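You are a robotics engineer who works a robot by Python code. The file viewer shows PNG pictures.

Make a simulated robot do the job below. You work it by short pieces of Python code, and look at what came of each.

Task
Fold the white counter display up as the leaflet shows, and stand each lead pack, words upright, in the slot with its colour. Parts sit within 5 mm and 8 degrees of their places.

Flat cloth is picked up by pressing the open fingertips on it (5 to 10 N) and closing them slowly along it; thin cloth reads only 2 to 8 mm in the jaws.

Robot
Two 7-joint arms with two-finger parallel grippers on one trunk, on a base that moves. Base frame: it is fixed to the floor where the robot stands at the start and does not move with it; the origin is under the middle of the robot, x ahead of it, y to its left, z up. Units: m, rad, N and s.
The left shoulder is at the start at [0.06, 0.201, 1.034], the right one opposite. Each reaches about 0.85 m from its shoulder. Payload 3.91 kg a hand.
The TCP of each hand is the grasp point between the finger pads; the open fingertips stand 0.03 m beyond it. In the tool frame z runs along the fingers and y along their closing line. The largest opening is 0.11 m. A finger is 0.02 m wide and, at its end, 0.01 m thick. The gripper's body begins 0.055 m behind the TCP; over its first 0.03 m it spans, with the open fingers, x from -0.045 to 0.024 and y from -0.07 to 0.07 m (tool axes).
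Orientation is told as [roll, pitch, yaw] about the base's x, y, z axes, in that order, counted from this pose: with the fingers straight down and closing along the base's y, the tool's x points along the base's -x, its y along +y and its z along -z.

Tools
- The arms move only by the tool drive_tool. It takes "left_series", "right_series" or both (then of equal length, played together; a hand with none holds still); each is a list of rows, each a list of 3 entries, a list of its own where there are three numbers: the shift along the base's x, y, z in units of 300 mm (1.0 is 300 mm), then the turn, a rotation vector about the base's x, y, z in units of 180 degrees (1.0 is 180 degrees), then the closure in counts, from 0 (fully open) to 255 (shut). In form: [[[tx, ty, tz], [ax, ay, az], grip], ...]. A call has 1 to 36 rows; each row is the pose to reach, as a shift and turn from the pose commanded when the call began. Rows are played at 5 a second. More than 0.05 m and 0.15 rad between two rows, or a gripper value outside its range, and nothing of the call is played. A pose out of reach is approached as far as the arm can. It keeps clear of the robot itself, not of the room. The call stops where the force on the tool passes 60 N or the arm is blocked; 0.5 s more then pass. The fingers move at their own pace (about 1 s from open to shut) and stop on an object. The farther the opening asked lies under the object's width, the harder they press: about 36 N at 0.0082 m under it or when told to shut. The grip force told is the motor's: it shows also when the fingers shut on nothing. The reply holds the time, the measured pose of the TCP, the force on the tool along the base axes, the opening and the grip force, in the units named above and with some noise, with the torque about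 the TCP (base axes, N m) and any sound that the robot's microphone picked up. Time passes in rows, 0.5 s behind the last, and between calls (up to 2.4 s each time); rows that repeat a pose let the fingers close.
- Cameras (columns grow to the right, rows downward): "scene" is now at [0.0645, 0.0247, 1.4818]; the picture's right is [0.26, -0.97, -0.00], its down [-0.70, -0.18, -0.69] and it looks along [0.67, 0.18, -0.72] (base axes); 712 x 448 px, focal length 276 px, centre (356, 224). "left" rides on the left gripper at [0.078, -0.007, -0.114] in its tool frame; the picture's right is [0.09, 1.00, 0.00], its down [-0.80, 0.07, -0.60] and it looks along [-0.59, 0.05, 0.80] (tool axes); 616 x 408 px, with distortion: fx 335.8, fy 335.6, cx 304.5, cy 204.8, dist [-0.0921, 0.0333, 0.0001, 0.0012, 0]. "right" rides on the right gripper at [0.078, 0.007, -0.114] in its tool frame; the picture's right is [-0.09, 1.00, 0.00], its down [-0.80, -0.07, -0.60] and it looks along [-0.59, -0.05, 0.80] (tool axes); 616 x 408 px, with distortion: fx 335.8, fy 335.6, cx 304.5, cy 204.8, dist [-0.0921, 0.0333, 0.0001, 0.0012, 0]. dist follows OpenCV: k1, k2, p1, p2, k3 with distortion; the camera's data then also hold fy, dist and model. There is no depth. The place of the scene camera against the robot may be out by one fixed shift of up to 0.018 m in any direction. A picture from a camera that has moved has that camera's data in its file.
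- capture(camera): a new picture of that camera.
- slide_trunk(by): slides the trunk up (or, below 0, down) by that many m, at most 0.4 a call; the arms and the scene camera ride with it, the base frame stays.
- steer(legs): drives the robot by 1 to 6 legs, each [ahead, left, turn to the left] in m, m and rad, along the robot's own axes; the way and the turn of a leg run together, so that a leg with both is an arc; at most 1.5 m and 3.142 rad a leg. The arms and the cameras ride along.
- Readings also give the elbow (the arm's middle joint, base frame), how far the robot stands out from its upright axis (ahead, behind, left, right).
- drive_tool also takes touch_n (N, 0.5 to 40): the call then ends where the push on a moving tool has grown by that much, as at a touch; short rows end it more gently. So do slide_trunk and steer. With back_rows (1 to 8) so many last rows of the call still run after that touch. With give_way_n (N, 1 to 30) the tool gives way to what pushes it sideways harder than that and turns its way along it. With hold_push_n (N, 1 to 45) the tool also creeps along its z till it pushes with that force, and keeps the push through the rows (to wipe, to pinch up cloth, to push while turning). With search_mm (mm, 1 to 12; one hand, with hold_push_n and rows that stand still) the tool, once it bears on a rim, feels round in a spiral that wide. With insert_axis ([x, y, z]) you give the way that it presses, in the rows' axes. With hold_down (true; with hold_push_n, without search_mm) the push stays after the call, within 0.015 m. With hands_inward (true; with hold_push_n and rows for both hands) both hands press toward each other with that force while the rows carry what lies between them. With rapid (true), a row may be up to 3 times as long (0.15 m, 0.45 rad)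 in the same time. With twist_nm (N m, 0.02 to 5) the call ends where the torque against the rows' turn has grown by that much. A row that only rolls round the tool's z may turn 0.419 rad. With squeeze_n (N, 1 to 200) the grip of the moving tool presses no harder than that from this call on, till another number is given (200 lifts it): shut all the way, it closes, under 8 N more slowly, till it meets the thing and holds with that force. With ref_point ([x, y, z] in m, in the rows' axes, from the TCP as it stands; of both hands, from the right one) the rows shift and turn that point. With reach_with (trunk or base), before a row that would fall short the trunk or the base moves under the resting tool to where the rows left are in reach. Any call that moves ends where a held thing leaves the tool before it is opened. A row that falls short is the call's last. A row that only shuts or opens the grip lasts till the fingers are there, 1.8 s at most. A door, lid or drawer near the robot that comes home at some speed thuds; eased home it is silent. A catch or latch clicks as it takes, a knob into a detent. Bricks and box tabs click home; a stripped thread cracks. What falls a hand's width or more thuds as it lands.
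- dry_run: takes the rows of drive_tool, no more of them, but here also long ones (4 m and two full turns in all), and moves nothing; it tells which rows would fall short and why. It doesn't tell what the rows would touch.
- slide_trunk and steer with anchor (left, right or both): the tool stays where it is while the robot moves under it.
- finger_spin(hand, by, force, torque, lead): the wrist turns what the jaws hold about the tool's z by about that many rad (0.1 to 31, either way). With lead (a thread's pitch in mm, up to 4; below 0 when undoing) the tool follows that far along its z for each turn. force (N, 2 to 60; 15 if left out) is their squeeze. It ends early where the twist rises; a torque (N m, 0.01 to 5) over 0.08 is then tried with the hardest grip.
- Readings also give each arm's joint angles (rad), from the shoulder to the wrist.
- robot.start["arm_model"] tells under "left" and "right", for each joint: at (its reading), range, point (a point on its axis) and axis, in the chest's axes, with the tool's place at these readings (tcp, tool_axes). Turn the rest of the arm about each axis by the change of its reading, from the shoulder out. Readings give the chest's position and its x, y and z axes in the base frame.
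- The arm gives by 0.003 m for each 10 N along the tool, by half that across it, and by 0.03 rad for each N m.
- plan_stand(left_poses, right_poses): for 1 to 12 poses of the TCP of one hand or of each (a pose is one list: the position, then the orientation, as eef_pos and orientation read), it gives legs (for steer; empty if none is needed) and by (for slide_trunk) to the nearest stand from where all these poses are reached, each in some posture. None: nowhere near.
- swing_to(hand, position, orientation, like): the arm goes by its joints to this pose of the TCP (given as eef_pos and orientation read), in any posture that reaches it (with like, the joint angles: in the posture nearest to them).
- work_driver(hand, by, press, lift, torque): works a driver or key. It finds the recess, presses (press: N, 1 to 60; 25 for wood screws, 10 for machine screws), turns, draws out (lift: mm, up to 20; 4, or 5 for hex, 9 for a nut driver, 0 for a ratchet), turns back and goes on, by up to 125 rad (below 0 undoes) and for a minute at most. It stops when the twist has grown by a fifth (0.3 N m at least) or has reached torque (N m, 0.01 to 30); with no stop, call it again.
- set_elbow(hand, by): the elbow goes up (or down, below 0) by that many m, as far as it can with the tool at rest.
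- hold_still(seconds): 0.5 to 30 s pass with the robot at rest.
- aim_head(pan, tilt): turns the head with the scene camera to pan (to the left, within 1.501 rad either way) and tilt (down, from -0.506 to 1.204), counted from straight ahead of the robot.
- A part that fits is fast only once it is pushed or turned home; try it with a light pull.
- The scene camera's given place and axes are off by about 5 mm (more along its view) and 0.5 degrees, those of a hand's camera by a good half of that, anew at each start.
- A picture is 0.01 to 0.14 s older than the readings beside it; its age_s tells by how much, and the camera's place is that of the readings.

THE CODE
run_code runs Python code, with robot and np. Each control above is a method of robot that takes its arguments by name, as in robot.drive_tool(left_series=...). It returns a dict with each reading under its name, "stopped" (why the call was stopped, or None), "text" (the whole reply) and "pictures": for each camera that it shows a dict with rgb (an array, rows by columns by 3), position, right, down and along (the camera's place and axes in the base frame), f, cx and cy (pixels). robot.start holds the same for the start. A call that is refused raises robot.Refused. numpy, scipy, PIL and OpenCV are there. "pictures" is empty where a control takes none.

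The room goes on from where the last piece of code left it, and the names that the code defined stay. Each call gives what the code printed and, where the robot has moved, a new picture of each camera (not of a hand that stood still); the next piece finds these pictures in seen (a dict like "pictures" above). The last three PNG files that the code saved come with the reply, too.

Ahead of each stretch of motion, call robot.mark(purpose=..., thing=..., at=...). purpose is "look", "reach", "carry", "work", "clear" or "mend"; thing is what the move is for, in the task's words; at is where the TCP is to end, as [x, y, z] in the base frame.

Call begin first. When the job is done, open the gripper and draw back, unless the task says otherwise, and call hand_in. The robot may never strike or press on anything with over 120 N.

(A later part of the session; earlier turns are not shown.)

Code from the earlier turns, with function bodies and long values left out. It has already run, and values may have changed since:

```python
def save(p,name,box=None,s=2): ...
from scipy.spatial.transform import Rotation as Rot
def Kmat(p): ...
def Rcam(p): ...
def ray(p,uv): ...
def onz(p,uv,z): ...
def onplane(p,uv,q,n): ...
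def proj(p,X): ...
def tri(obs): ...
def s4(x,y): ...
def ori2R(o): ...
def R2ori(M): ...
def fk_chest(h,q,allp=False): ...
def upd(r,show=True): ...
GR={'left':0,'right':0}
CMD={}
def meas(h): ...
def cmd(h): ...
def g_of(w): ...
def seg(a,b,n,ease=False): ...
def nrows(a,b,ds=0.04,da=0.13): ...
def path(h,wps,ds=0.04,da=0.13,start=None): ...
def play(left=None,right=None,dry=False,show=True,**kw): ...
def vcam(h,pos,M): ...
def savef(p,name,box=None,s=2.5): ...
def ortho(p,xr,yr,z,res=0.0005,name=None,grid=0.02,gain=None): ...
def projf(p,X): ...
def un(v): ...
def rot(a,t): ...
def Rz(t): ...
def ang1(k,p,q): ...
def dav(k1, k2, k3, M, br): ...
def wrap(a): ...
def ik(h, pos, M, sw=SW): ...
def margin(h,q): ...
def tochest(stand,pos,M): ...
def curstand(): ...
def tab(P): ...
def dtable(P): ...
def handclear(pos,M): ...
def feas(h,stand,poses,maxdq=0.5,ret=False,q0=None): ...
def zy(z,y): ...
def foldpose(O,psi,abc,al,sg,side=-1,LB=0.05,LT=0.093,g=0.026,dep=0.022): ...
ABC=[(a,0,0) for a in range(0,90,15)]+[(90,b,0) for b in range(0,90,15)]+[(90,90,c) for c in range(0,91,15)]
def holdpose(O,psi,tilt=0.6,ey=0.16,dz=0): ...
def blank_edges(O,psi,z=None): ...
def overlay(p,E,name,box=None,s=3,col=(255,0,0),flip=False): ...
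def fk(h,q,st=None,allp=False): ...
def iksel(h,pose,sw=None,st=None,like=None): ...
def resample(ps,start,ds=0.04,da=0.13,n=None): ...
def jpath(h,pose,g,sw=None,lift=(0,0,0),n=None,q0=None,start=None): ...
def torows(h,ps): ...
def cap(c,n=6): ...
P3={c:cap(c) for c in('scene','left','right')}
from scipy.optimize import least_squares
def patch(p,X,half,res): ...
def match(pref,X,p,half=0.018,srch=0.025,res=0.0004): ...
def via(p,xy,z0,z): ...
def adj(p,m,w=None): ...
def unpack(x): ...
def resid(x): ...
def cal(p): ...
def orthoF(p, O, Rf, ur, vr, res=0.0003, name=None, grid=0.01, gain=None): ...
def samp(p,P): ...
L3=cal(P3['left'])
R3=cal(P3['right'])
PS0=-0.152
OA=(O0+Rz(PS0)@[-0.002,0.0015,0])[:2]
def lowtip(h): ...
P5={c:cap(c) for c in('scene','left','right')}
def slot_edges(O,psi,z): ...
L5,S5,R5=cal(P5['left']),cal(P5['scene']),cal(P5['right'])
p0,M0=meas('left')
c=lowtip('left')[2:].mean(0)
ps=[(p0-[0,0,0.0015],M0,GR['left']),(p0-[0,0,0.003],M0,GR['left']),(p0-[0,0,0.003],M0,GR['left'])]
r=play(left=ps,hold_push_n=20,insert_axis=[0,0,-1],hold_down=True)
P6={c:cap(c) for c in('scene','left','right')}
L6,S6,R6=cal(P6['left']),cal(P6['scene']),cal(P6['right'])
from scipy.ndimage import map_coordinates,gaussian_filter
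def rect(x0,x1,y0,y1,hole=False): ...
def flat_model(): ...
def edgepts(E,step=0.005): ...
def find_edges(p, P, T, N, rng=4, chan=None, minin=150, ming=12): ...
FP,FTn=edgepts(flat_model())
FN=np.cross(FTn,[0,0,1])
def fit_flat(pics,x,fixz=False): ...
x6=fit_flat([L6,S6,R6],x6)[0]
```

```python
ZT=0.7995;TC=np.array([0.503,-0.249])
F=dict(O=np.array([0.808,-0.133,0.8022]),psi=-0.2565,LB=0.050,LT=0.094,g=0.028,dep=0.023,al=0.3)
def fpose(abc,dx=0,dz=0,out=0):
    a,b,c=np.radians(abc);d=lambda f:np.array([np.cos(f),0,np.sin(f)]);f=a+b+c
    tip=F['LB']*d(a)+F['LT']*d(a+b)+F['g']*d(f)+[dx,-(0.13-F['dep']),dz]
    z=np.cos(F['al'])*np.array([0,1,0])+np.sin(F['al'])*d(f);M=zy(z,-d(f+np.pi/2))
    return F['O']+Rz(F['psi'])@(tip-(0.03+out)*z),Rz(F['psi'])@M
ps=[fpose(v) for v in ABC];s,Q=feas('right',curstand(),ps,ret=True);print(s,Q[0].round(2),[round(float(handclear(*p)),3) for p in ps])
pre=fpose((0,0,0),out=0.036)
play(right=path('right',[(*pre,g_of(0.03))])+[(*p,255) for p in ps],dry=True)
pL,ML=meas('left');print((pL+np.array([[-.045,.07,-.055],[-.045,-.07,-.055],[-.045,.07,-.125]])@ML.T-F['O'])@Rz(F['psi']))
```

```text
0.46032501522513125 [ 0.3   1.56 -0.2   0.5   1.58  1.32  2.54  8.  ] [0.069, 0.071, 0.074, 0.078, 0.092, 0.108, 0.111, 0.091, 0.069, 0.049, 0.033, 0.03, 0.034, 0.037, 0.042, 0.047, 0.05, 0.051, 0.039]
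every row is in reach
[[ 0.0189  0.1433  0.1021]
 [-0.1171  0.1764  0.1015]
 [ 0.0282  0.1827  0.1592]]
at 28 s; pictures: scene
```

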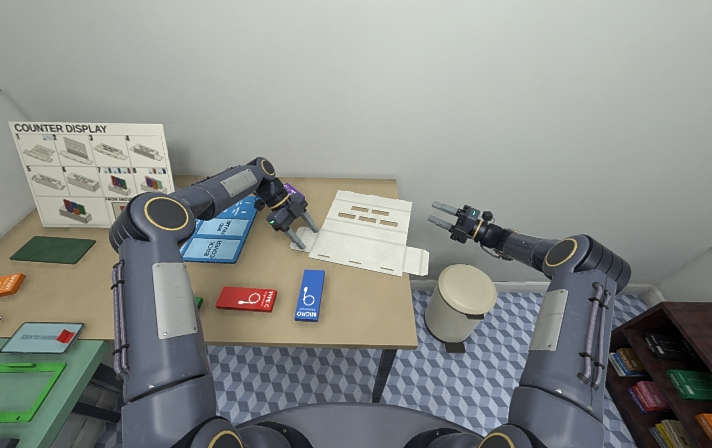

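```python
g0=fpose((0,0,0),out=0.003)
robot.mark(purpose='reach',thing='white counter display',at=g0[0].tolist())
r=play(right=path('right',[(*pre,g_of(0.024),0.02),(*g0,None,0.011)]))
P7={c:cap(c) for c in('scene','left','right')};R7=cal(P7['right'])
print(P7['right']['tcp'][0],g0[0],Rot.from_matrix(P7['right']['tcp'][1]@g0[1].T).as_rotvec())
E=flat_model()@Rz(F['psi']).T+F['O']
overlay(R7,np.r_[E+[0,0,.0014],E[:1]-[0,0,.0014]],'a.png',(220,60,400,260),6)
```

```text
t 29.6 stopped: None base [0.2039, -0.1013, -0.049] chest [0.2047, -0.0992, 1.0042]
  left [0.8037 0.0382 0.833 ] [ 0.003 -0.617 -2.069] F [-0.7, -1.5, 20.6] open 0.0594 0.1 q [0.288, 1.141, 0.428, 0.89, -0.188, 1.424, -1.969]
  right [ 0.9304 -0.3097  0.805 ] [-1.578  0.004  2.585] F [0.3, -1.3, 0.4] open 0.0239 0.1 q [0.367, 1.527, 0.051, 0.543, 1.34, 1.258, 2.52]
  > left_still pressing with: 20
  > right joints allow a turn about the tool's z of: [0.349, -5.585]
[ 0.9307 -0.3102  0.8048] [ 0.9298 -0.3082  0.8022] [ 0.0038 -0.0058 -0.0038]
at 30 s; pictures: scene, right, a.png
```

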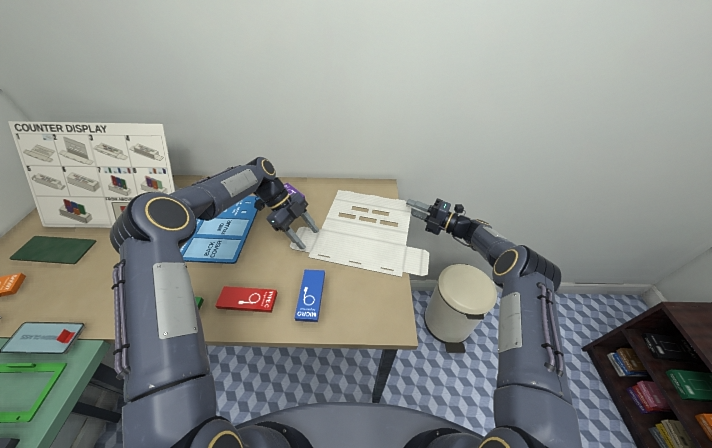

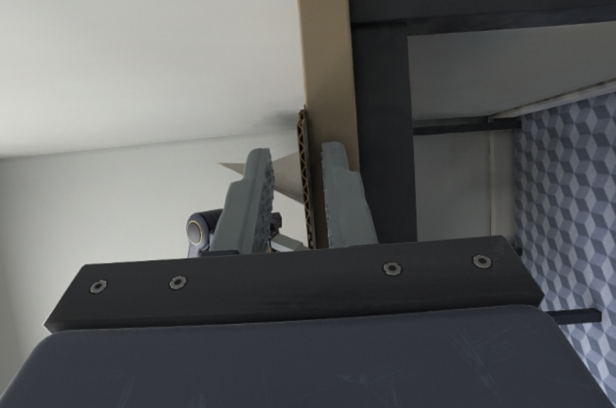

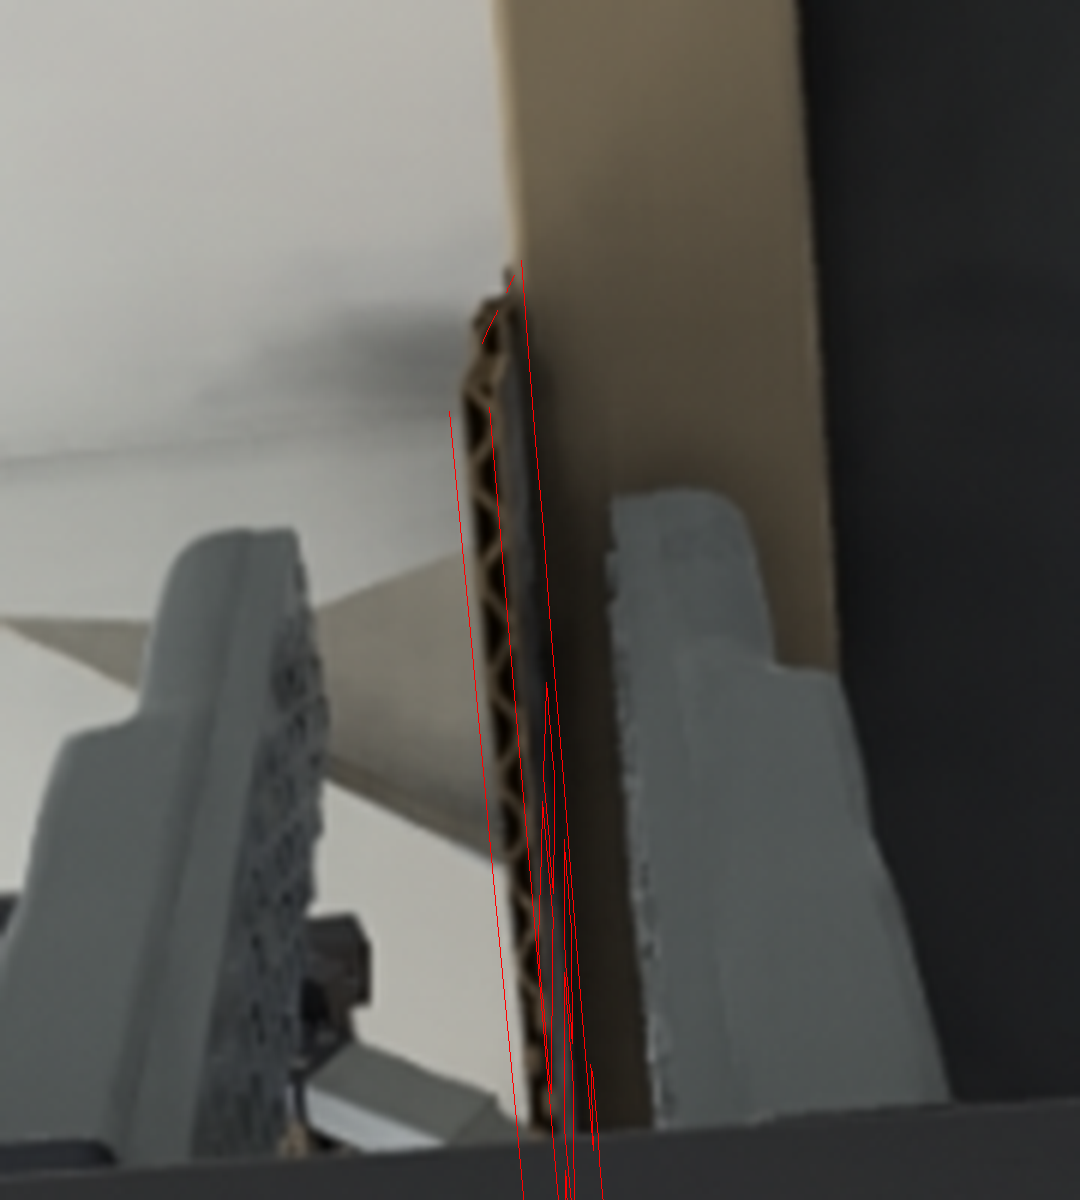

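```python
def sync(h):
    CMD[h]=cap(h,5)['tcp'];CMD[h]=(CMD[h][0],Rot.from_matrix(CMD[h][1]).as_matrix());return CMD[h]
F['O']=np.array([0.8093,-0.133,0.8012]);ZT=0.7995
sync('right');g0=fpose((0,0,0))
r=play(right=[(*g0,g_of(0.02)),(*g0,g_of(0.02)),(*g0,255)]);print(r['right_torque'],r['left_torque'])
def fseg(a,b,n): return [(*fpose(np.array(a)+(np.array(b)-np.array(a))*t),255) for t in np.linspace(0,1,n+1)[1:]]
robot.mark(purpose='work',thing='white counter display: back wall up',at=fpose((90,10,0))[0].tolist())
r=play(right=fseg((0,0,0),(2,2,0),1)+fseg((2,2,0),(18,9,0),4)+fseg((18,9,0),(42,9,0),4));print(r['right_torque'],r['left_torque'],CMD['right'][0])
```

```text
t 31.2 stopped: None base [0.2039, -0.1013, -0.049] chest [0.2043, -0.0992, 1.0043]
  left [0.8036 0.0382 0.8331] [ 0.005 -0.615 -2.071] F [0.0, -2.1, 19.9] open 0.0594 0.0 q [0.286, 1.143, 0.426, 0.888, -0.188, 1.424, -1.97]
  right [ 0.9323 -0.3052  0.802 ] [-1.573  0.005  2.592] F [-2.7, 0.2, 3.1] open 0.0021 36.1 q [0.358, 1.55, 0.045, 0.504, 1.33, 1.264, 2.538]
  > left_mean force: [-0.29, -2.13, 20.45]
  > left_still pressing with: 20
  > right_mean force: [-0.48, -0.52, 1.35]
  > right joints allow a turn about the tool's z of: [0.349, -5.585]
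[0.04, 0.04, -0.07] [-0.09, 0.4, 0.31]
t 33.4 stopped: None base [0.2039, -0.1012, -0.049] chest [0.2049, -0.1001, 1.0036]
  left [0.8036 0.0385 0.8331] [ 0.004 -0.613 -2.077] F [0.6, -0.1, 19.5] open 0.0594 0.0 q [0.284, 1.141, 0.426, 0.887, -0.192, 1.429, -1.976]
  right [ 0.8785 -0.2914  0.9214] [-1.913  0.839  2.431] F [0.8, -2.5, 1.0] open 0.0021 36.2 q [0.396, 1.237, 0.185, 0.965, 1.382, 1.367, 1.525]
  > left_still pressing with: 20
  > right joints allow a turn about the tool's z of: [1.396, -4.538]
[-0.14, 0.09, -0.19] [-0.06, 0.3, 0.04] [ 0.8797 -0.2917  0.9226]
at 33 s; pictures: scene, right
```

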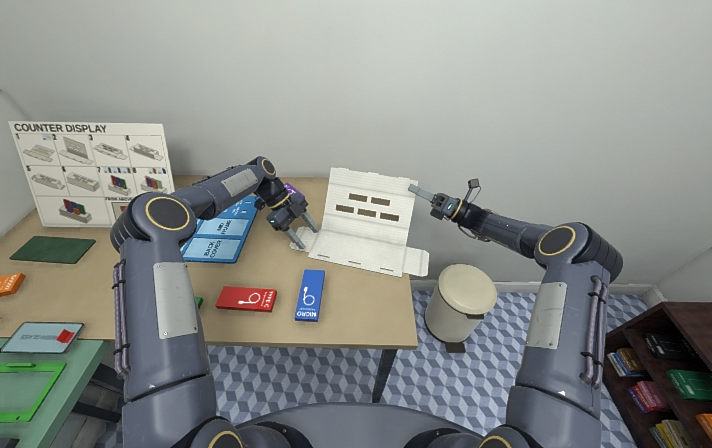

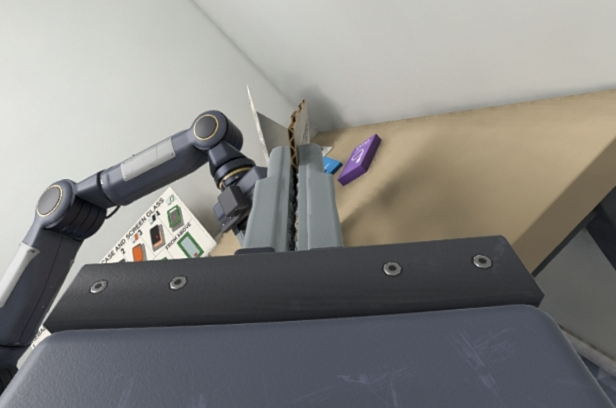

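```python
def tube_edges(abc,O=None,psi=None):
    O=F['O'] if O is None else O;psi=F['psi'] if psi is None else psi
    a,b,c=np.radians(abc);d=lambda f:np.array([np.cos(f),0,np.sin(f)]);E=[];Y=np.array([0,1.,0])
    def add(o,dd,rs):
        for u,v in rs: E.append((o+dd*u[0]+Y*u[1],o+dd*v[0]+Y*v[1]))
    o=np.zeros(3);add(o,d(0),rect(-.1083,0,-.1305,.1305))
    for y in(-.0905,0,.0905): add(o+[0,0,.0014],d(0),rect(-.0967,-.0921,y-.018,y+.018))
    add(o,d(a),rect(0,F['LB'],-.13,.13));o=o+F['LB']*d(a);add(o,d(a+b),rect(0,F['LT'],-.13,.13))
    for x,ys in((0.0255,(-.068,0,.068)),(0.065,(-.034,.034))):
        for y in ys: add(o,d(a+b),rect(x-.009,x+.009,y-.028,y+.028))
    o=o+F['LT']*d(a+b);add(o,d(a+b+c),rect(0,.0472,-.13,.13))
    for y in(-.0905,0,.0905): add(o,d(a+b+c),rect(.0472,.0505,y-.016,y+.016))
    return np.array(E)@Rz(psi).T+O
def look(abc,sb=(270,140,470,290),lb=(130,20,616,260)):
    global PC
    PC={c:cal(cap(c)) for c in('scene','left','right')}
    overlay(PC['scene'],tube_edges(abc),'a.png',sb,6);overlay(PC['left'],tube_edges(abc),'b.png',lb,3,flip=True)
look((42,9,0))
```

```text
at 33 s; pictures: a.png, b.png
```

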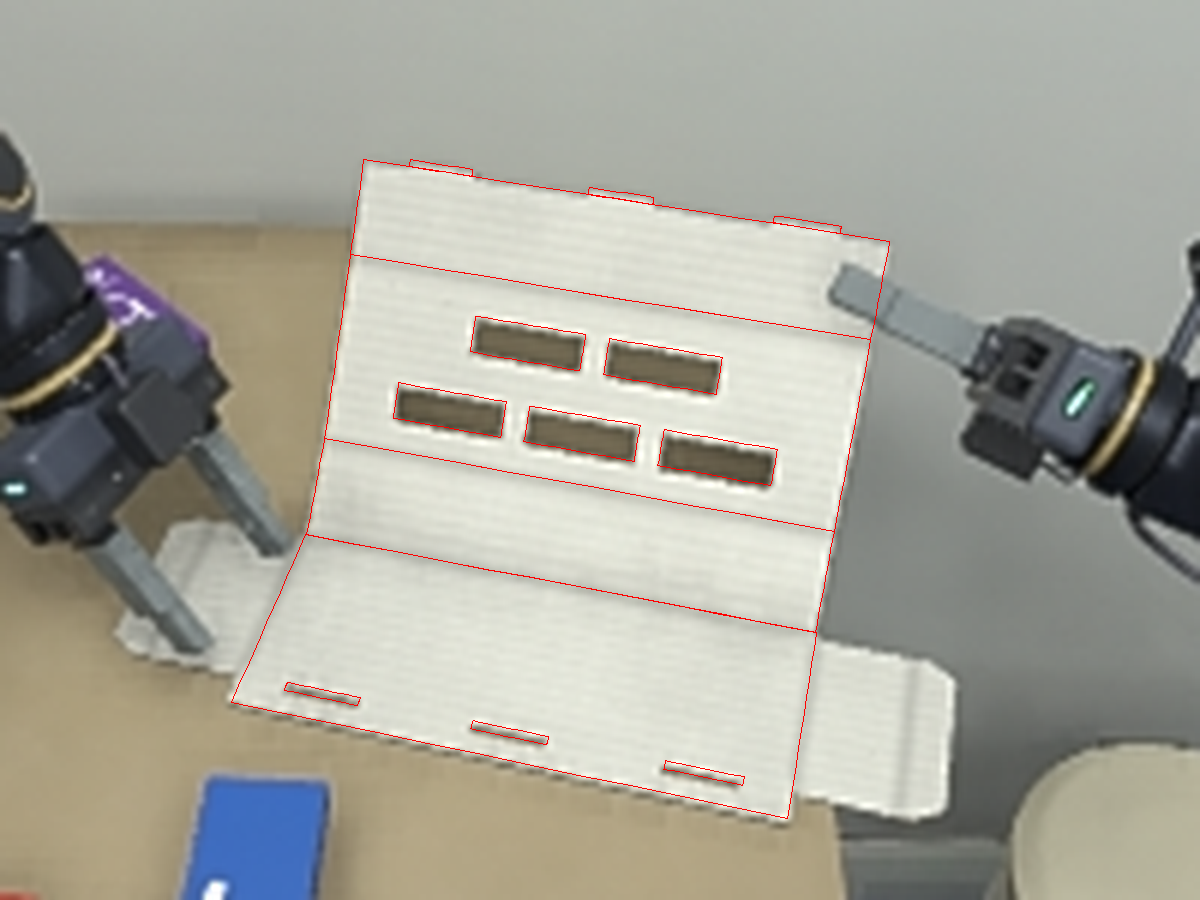

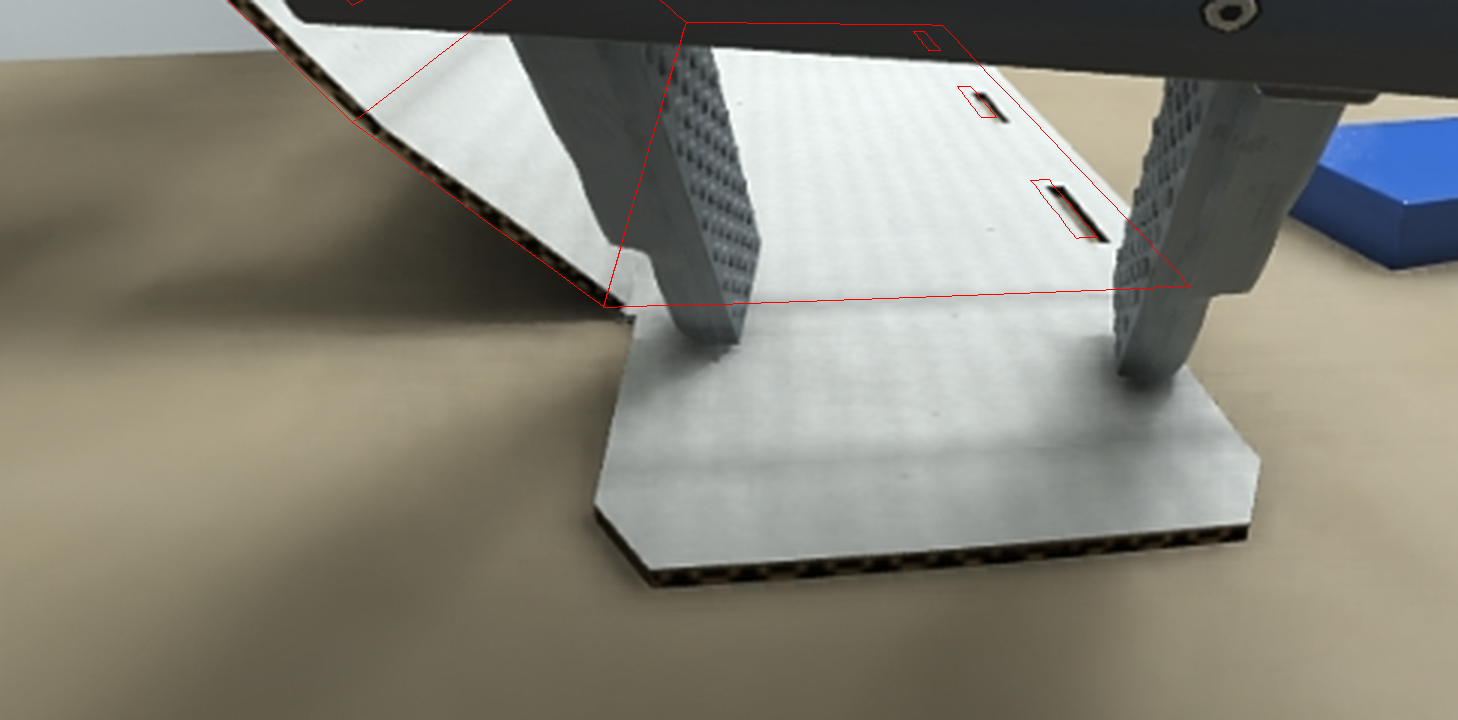

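```python
robot.mark(purpose='work',thing='white counter display: back wall up, top over',at=fpose((90,90,3))[0].tolist())
r=play(right=fseg((42,9,0),(95,10,0),8)+fseg((95,10,0),(96,45,1),5)+fseg((96,45,1),(91,90,3),6));print(r['right_torque'],r['left_torque'],CMD['right'][0])
look((91,90,3))
```

```text
t 37.7 stopped: None base [0.204, -0.1013, -0.049] chest [0.2044, -0.0988, 1.0049]
  left [0.8039 0.0384 0.8338] [ 0.007 -0.609 -2.07 ] F [3.9, -0.4, 19.2] open 0.0588 0.1 q [0.286, 1.143, 0.424, 0.885, -0.192, 1.422, -1.972]
  right [ 0.6608 -0.2351  0.8475] [ 1.554 -0.071  0.066] F [-4.6, -3.4, 2.0] open 0.0021 36.2 q [0.569, 1.091, 0.302, 1.541, 0.77, 1.335, -1.0]
  > left_still pressing with: 20
  > right joints allow a turn about the tool's z of: [4.189, -3.142]
[-0.08, 0.06, 0.61] [-0.01, 0.28, 0.22] [ 0.6647 -0.2353  0.8482]
at 38 s; pictures: scene, right, a.png, b.png
```

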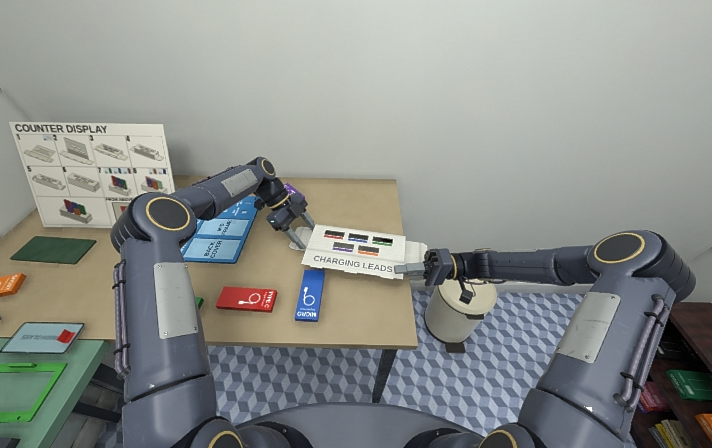

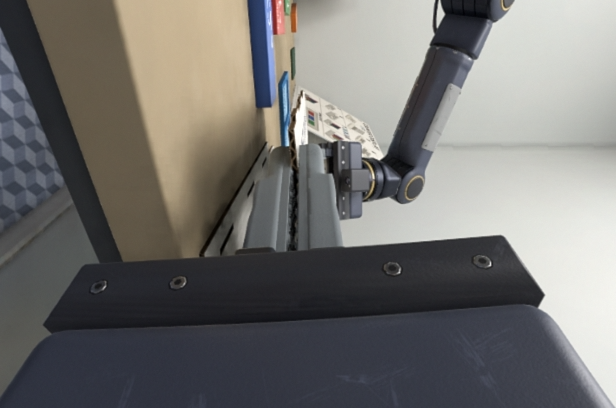

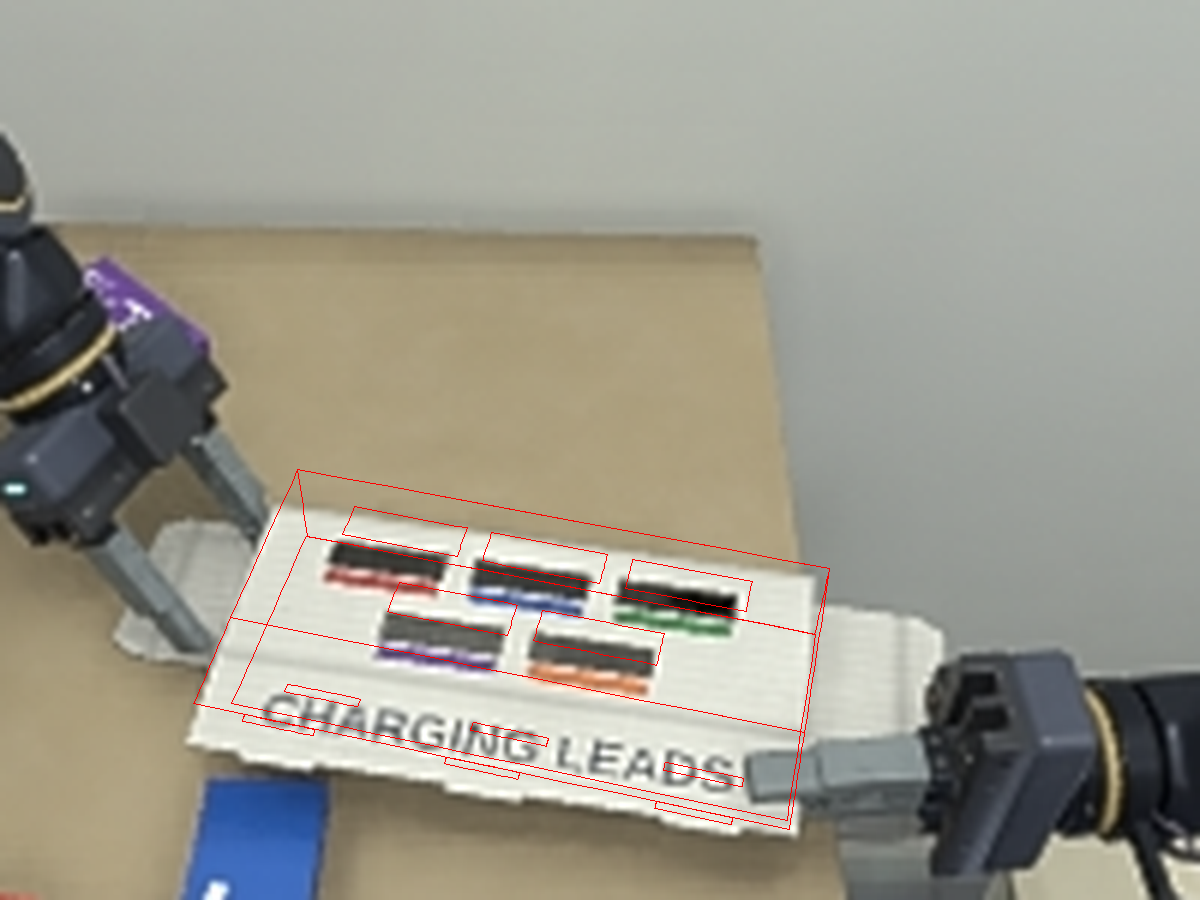

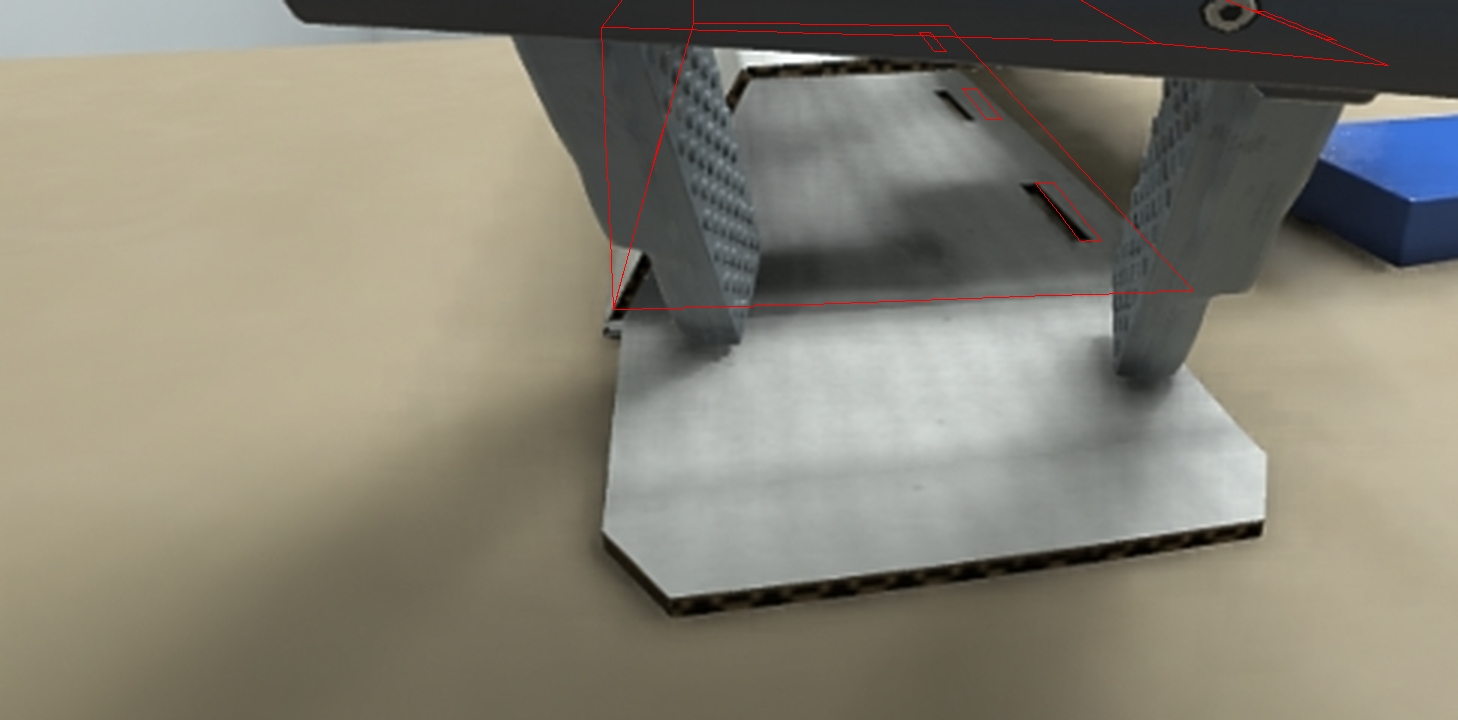

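```python
def tp(x,panel,u,y,w=0):
    a,b,c=x[4:7];d=lambda f:np.array([np.cos(f),0,np.sin(f)])
    o=[np.zeros(3),np.zeros(3),F['LB']*d(a),F['LB']*d(a)+F['LT']*d(a+b)][panel];f=[0,a,a+b,a+b+c][panel]
    return x[:3]+Rz(x[3])@rot([1,0,0],x[7])@(o+u*d(f)+[0,y,0]+w*d(f+np.pi/2))
s6=lambda x,y:(270+x/6-.5,140+y/6-.5);l3=lambda x,y:(616-x/3-.5,260-y/3-.5)
ob=[('scene',s6(276,507),(2,0,.13,-.0014)),('scene',s6(815,578),(2,0,-.13,-.0014)),('scene',s6(187,742),(3,.0472,.13,-.0014)),('scene',s6(798,836),(3,.0472,-.13,-.0014)),
('scene',s6(388,559),(2,.0255,.068,-.0014)),('scene',s6(532,579),(2,.0255,0,-.0014)),('scene',s6(678,599),(2,.0255,-.068,-.0014)),('scene',s6(443,632),(2,.065,.034,-.0014)),('scene',s6(594,654),(2,.065,-.034,-.0014)),
('left',l3(745,70),(2,0,.13,0)),('left',l3(673,598),(0,-.0105,.1975,.0014)),('left',l3(1264,520),(0,-.084,.1975,.0014)),('left',l3(1030,185),(0,-.0944,.0725,.0014)),('left',l3(1083,240),(0,-.0944,.1085,.0014)),('left',l3(940,91),(0,-.0944,-.018,.0014)),('left',l3(970,119),(0,-.0944,.018,.0014))]
OFF={'scene':np.zeros(3),'left':np.array([-0.0021,-0.0011,-0.001]),'right':np.zeros(3)}
def fit_tube(ob,x0):
    f=lambda x:np.concatenate([projf(PC[c],tp(x,*m)+OFF[c])[0]-uv for c,uv,m in ob]+[(x-x0)*1.0])
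    s=least_squares(f,x0,x_scale=0.001,loss='soft_l1');print(s.x[:4],np.degrees(s.x[4:]),s.fun[:-8].round(1));return s.x
xs=fit_tube(ob,np.r_[F['O'],-0.2,np.radians([115,60,5]),0])
pT,MT=PC['right']['tcp'];C=tp(xs,3,0,-.13);Rp=np.array([un(tp(xs,3,1,0)-tp(xs,3,0,0)),un(tp(xs,3,0,1)-tp(xs,3,0,0)),un(tp(xs,3,0,0,1)-tp(xs,3,0,0))]).T
print('tip in panel',Rp.T@(pT+0.03*MT[:,2]-C),'z',Rp.T@MT[:,2],'y',Rp.T@MT[:,1])
save(PC['right'],'a.png',(170,60,400,270),6)
```

```text
[ 0.8212 -0.1277  0.802  -0.1893] [117.603   61.1293   4.4651  -0.1217] [-0.7 -0.7 -0.4 -0.4 -0.8  0.1 -0.5 -0.1 -0.4 -0.1 -0.6 -0.1 -0.6 -0.1 -0.6  0.1 -0.8 -0.   0.3 -0.9 -0.5  0.7  0.6  0.4  0.2  0.2 -0.4 -1.   0.   0.6  0.1
 -0.5]
tip in panel [ 0.0272  0.022  -0.0006] z [ 0.252   0.9677 -0.0021] y [ 0.0163 -0.0064 -0.9998]
at 38 s; pictures: a.png
```

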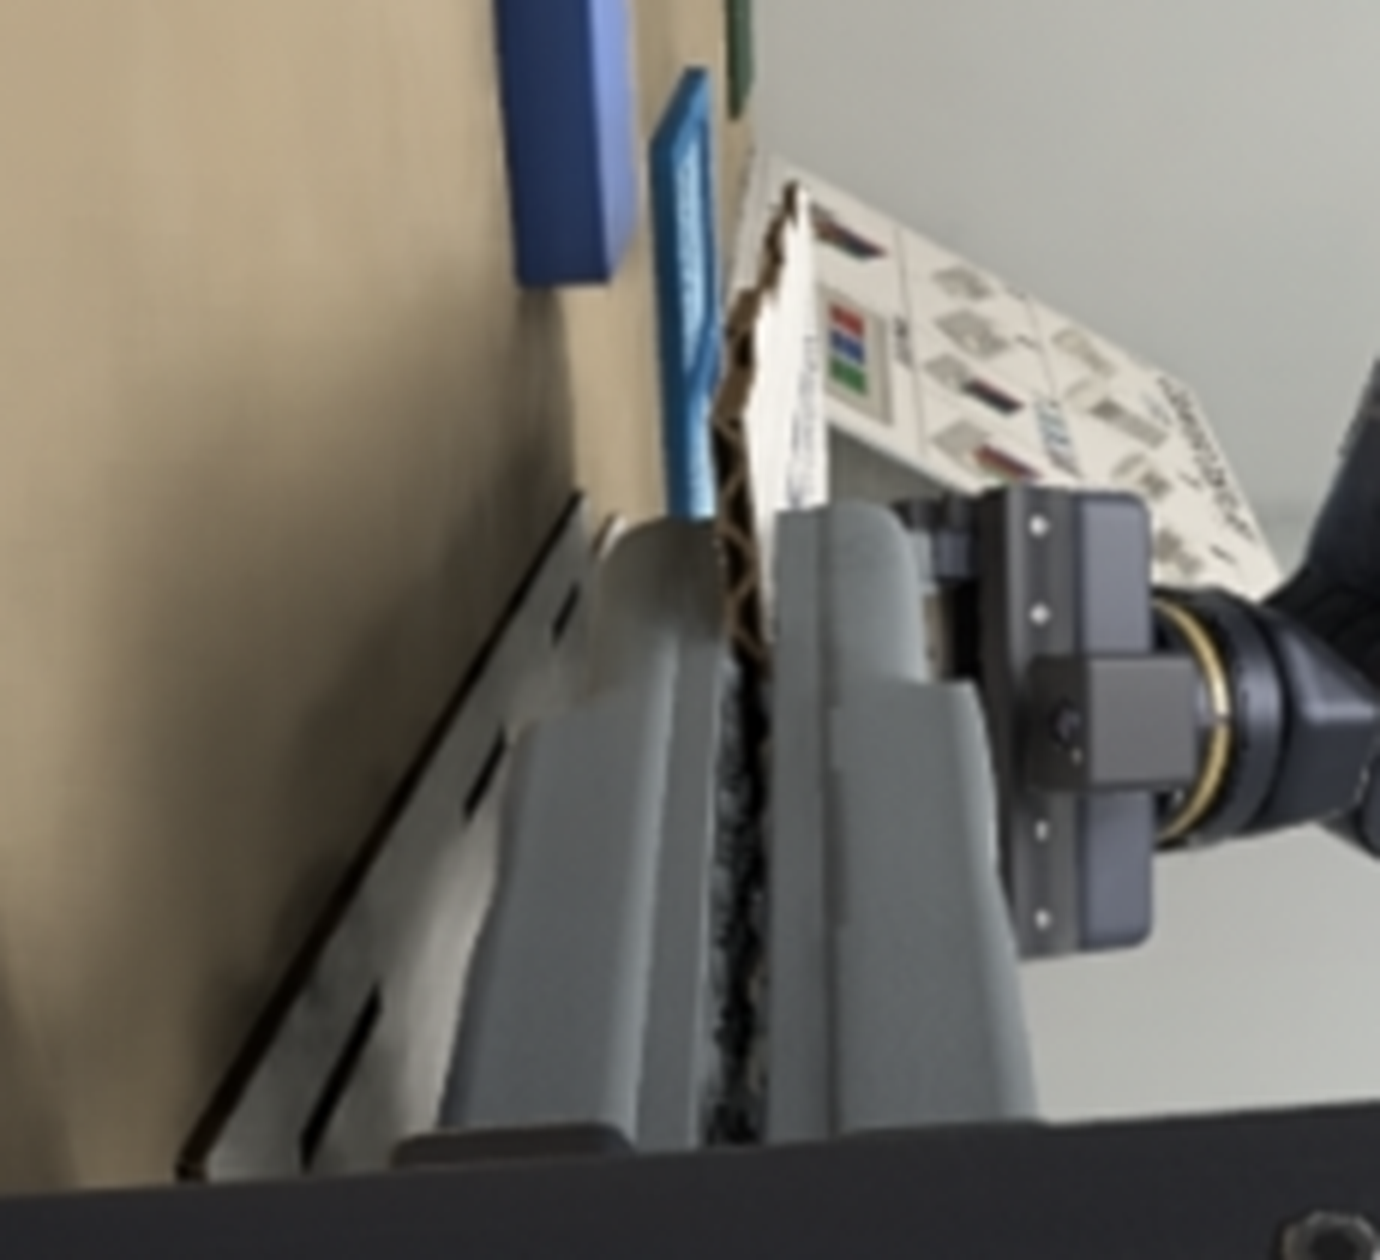

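```python
c=robot.capture(camera='right');print([k for k in c]);print(c['text'])
r=upd(robot.hold_still(seconds=1.0),False);print(r['text'])
def moments(x,r):
    Fw=np.array(r.get('right_mean force',r['right_contact_force']));T=np.array(r['right_torque']);p=np.array(r['right_eef_pos']);ey=Rz(x[3])[:,1]
    return Rz(x[3]).T@Fw,Rz(x[3]).T@T,[round(float((np.cross(p-tp(x,k,0,0),Fw)+T)@ey),3) for k in(1,2,3)]
print(moments(xs,r))
```

```text
['stopped', 'text', 'taken', 'pictures']
taken
time_s: 38.7
left_eef_pos: [0.8039, 0.0383, 0.8338]
left_orientation: [0.007, -0.608, -2.073]
left_contact_force: [5.2, 0.1, 19.1]
left_mean force: [4.53, 0.36, 19.56]
left_still pressing with: 20
left_torque: [0.05, 0.24, 0.16]
left_opening: 0.0588
left_grasp_force: 0.1
left_joint angles: [0.284, 1.143, 0.424, 0.883, -0.194, 1.424, -1.974]
left_elbow: [0.5733, 0.2151, 1.1033]
right_eef_pos: [0.6607, -0.235, 0.8474]
right_orientation: [1.554, -0.071, 0.064]
right_contact_force: [-4.1, -3.3, 1.3]
right_mean force: [-4.3, -3.82, 1.51]
right_torque: [-0.09, 0.05, 0.62]
right_opening: 0.0021
right_grasp_force: 35.9
right_joint angles: [0.569, 1.089, 0.302, 1.543, 0.77, 1.333, -1.002]
right_elbow: [0.4991, -0.5202, 1.0954]
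trunk travel left (down, up): [-0.448, 0.142]
robot x, y, heading: [0.2039, -0.1013, -0.049]
stands out: [0.691, 0.287, 0.406, 0.484]
chest position: [0.2044, -0.0988, 1.0049]
chest axes: [[0.9989, -0.0466, -0.0015], [0.0466, 0.9989, 0.0008], [0.0014, -0.0009, 1.0]]
head pan, tilt: [0.03, 0.822]
(array([-3.5043, -4.561 ,  1.51  ]), array([-0.0978,  0.0322,  0.62  ]), [0.081, 0.201, 0.066])
at 39 s; pictures: scene
```

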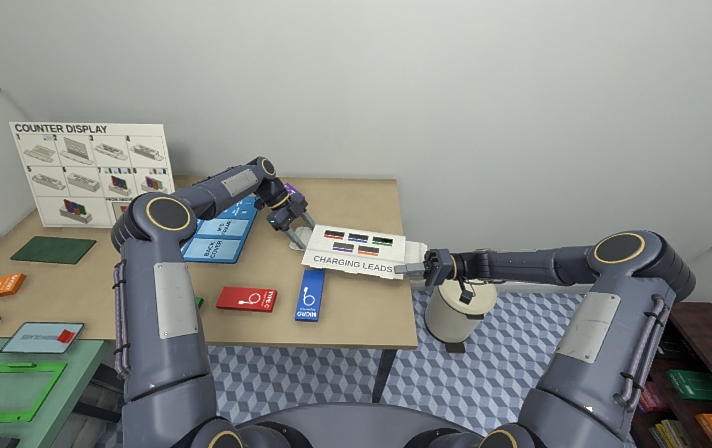

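```python
robot.mark(purpose='mend',thing='white counter display: back wall upright',at=fpose((88,90,3))[0].tolist())
CMD.pop('left',None);p0,M0=meas('left');c=lowtip('left')[2:].mean(0);Rr=rot([0.474,0.88,0],0.02)
r=play(left=[(c+Rr@(p0-c)-[0,0,0.003],Rr@M0,GR['left'])]*3,hold_push_n=36,insert_axis=[0,0,-1],hold_down=True);print(r['left_torque'])
F.update(O=np.array([0.8215,-0.1283,0.8012]),psi=-0.191,g=0.0272,dep=0.022,al=0.258)
sync('right');CMD['right']=(CMD['right'][0]+[0.0008,0.001,0],Rz(-0.018)@CMD['right'][1])
print(fpose((117.6,61.1,4.5))[0],CMD['right'][0],Rot.from_matrix(fpose((117.6,61.1,4.5))[1]@CMD['right'][1].T).as_rotvec())
r=play(right=fseg((117.6,61.1,4.5),(86,64,2),7));print(r['right_torque'],r['left_torque'],CMD['right'][0])
look((86,64,2));print(moments(np.r_[F['O'],F['psi'],np.radians([86,64,2]),0],r))
```

```text
t 39.5 stopped: None base [0.2038, -0.1012, -0.049] chest [0.202, -0.1003, 1.0045]
  left [0.8042 0.0384 0.8335] [-0.002 -0.613 -2.071] F [0.4, 1.2, 34.6] open 0.0588 0.0 q [0.281, 1.161, 0.422, 0.855, -0.19, 1.447, -1.974]
  right [ 0.6599 -0.2347  0.8465] [ 1.554 -0.071  0.064] F [-4.3, -3.0, 1.5] open 0.0021 36.3 q [0.569, 1.093, 0.302, 1.539, 0.771, 1.333, -1.002]
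  > left_mean force: [-2.09, 2.04, 37.05]
  > left_still pressing with: 36
  > right_mean force: [-3.19, -3.3, 1.12]
  > left joints allow a turn about the tool's z of: [1.222, -5.411]
[-0.31, -0.02, 0.17]
[ 0.6613 -0.2369  0.8466] [ 0.6604 -0.2356  0.8491] [0.     0.0144 0.0188]
t 41.3 stopped: None base [0.2039, -0.1013, -0.049] chest [0.2023, -0.1003, 1.0044]
  left [0.8042 0.0383 0.8335] [-0.002 -0.613 -2.069] F [-1.0, 3.1, 35.2] open 0.0588 0.2 q [0.281, 1.159, 0.422, 0.859, -0.19, 1.445, -1.974]
  right [ 0.7031 -0.2432  0.906 ] [1.699 0.461 0.094] F [-2.8, -2.3, 3.7] open 0.0021 36.0 q [0.499, 1.065, 0.279, 1.417, 0.923, 1.492, -0.372]
  > left_still pressing with: 36
  > right joints allow a turn about the tool's z of: [3.491, -3.84]
[0.01, 0.02, 0.11] [-0.32, 0.02, 0.26] [ 0.702  -0.2447  0.9073]
(array([-2.3124, -2.7897,  3.7   ]), array([0.006 , 0.0215, 0.11  ]), [0.129, 0.257, 0.064])
at 41 s; pictures: scene, right, a.png, b.png
```

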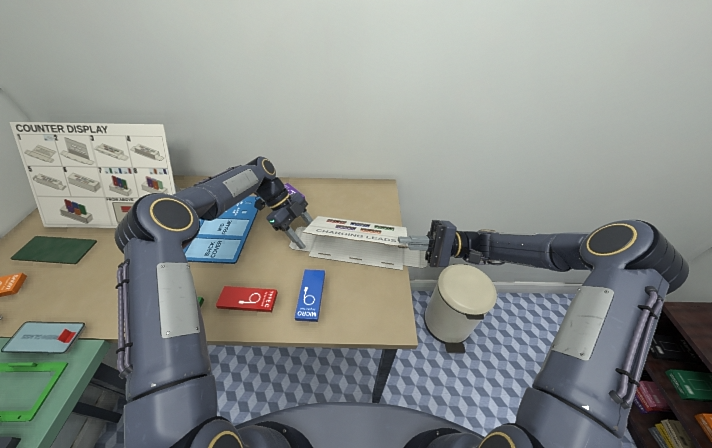

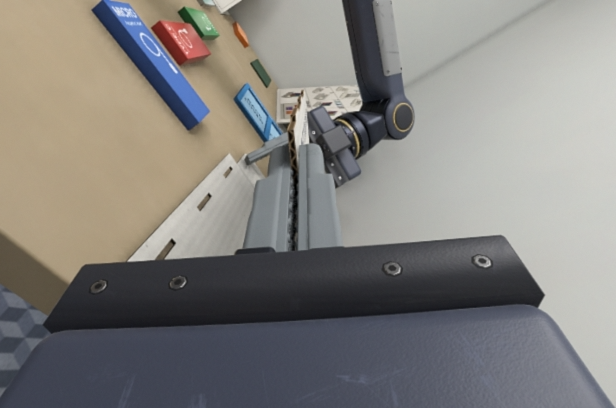

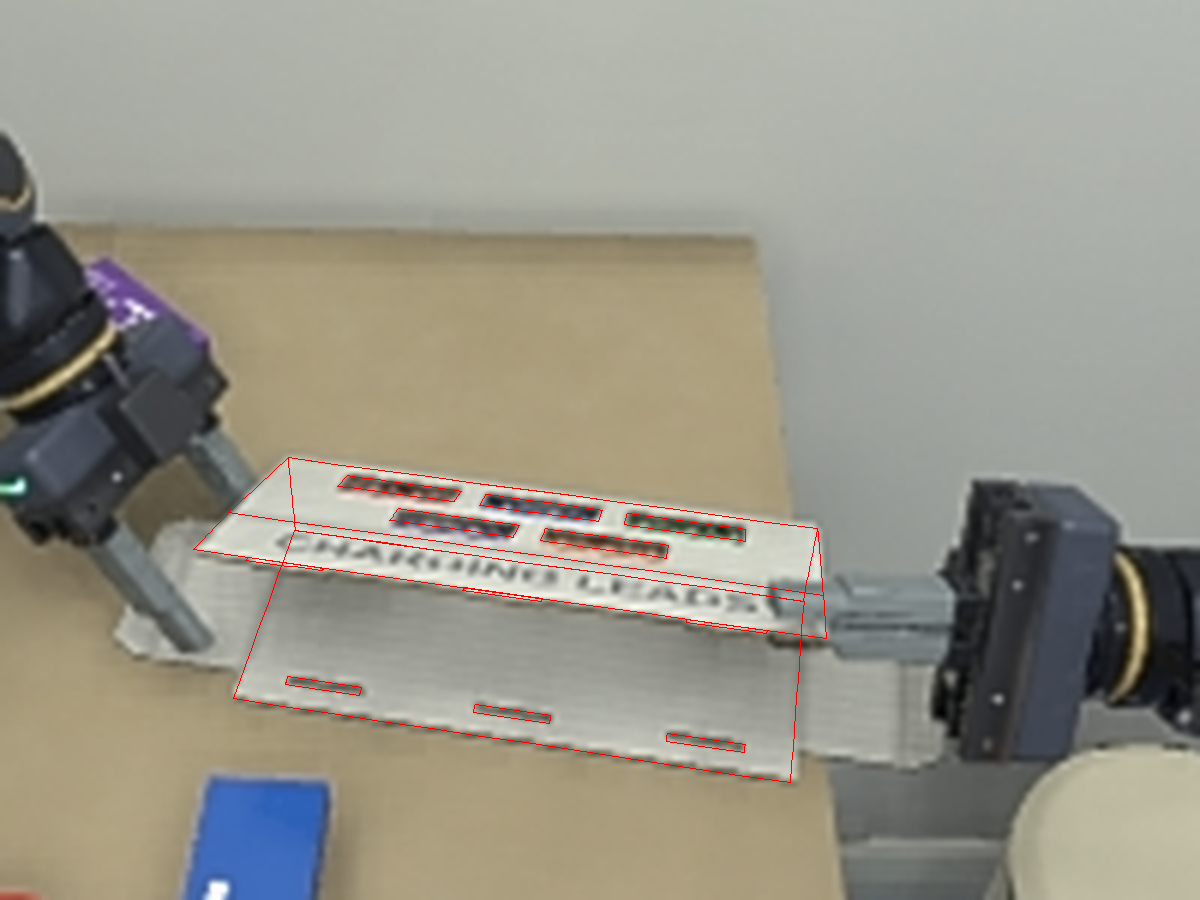

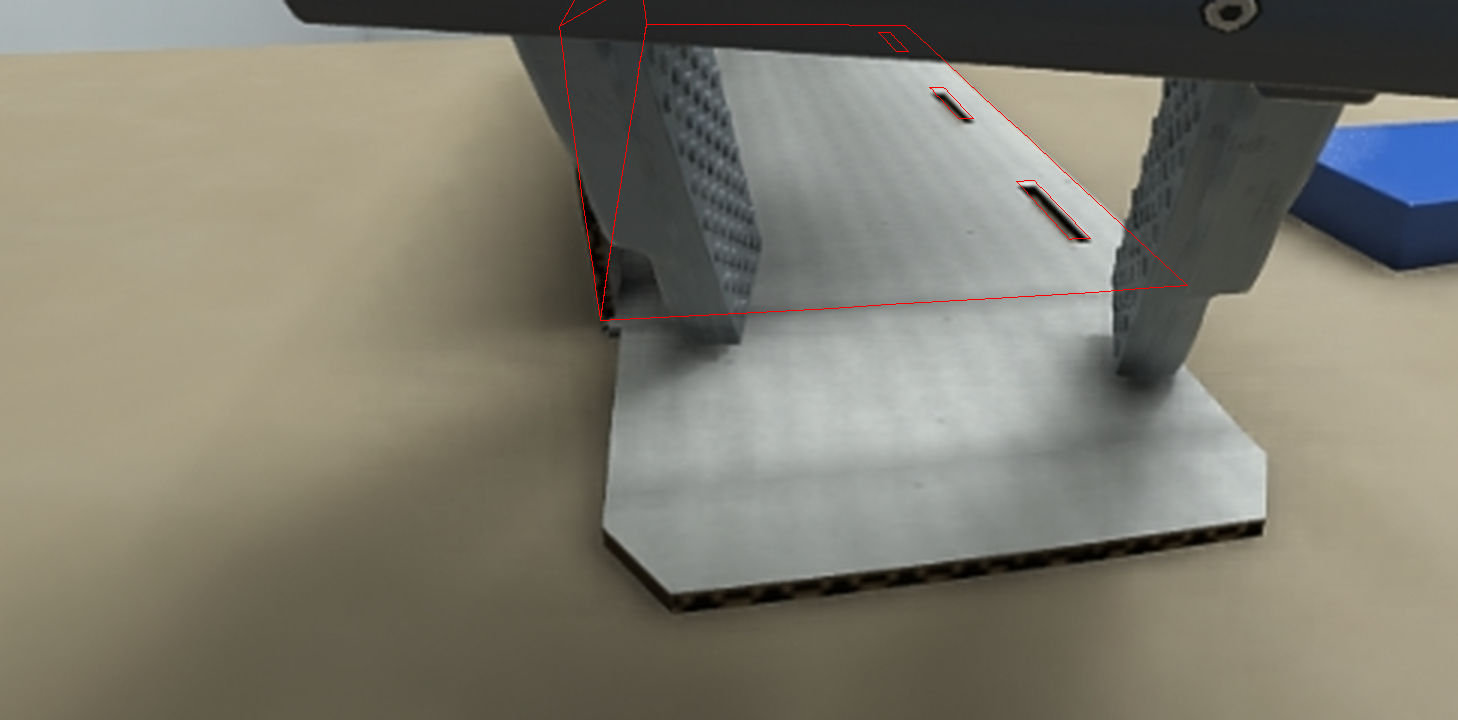

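```python
robot.mark(purpose='work',thing='white counter display: top over, front wall down',at=fpose((90,90,90))[0].tolist())
print([round(float(handclear(*fpose((89,87,c)))),3) for c in range(0,100,15)])
r=play(right=fseg((86,64,2),(88,90,3),6)+fseg((88,90,3),(88,89,45),6));print(r['right_torque'],r['left_torque'],CMD['right'][0])
look((88,89,45));print(moments(np.r_[F['O'],F['psi'],np.radians([88,89,45]),0],r))
overlay(PC['right'],tube_edges((88,89,45)),'c.png',(100,0,500,270),3.5)
```

```text
[0.037, 0.04, 0.044, 0.049, 0.053, 0.056, 0.051]
t 44.0 stopped: None base [0.2039, -0.1013, -0.049] chest [0.2033, -0.0996, 1.0043]
  left [0.8043 0.0383 0.8335] [-0.002 -0.614 -2.065] F [-1.2, 1.2, 34.8] open 0.0588 0.1 q [0.281, 1.155, 0.422, 0.86, -0.188, 1.443, -1.97]
  right [ 0.6902 -0.2407  0.8407] [ 1.344 -0.696  0.153] F [-3.3, -2.4, -0.2] open 0.002 36.0 q [0.586, 1.068, 0.384, 1.496, 0.665, 1.183, -1.504]
  > left_still pressing with: 36
  > right joints allow a turn about the tool's z of: [4.712, -2.618]
[-0.26, 0.29, 0.33] [-0.34, -0.01, 0.3] [ 0.6908 -0.2426  0.843 ]
(array([-2.7844, -2.9828, -0.2   ]), array([-0.3103,  0.2354,  0.33  ]), [0.104, 0.243, 0.275])
at 44 s; pictures: scene, right, a.png, b.png, c.png
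```

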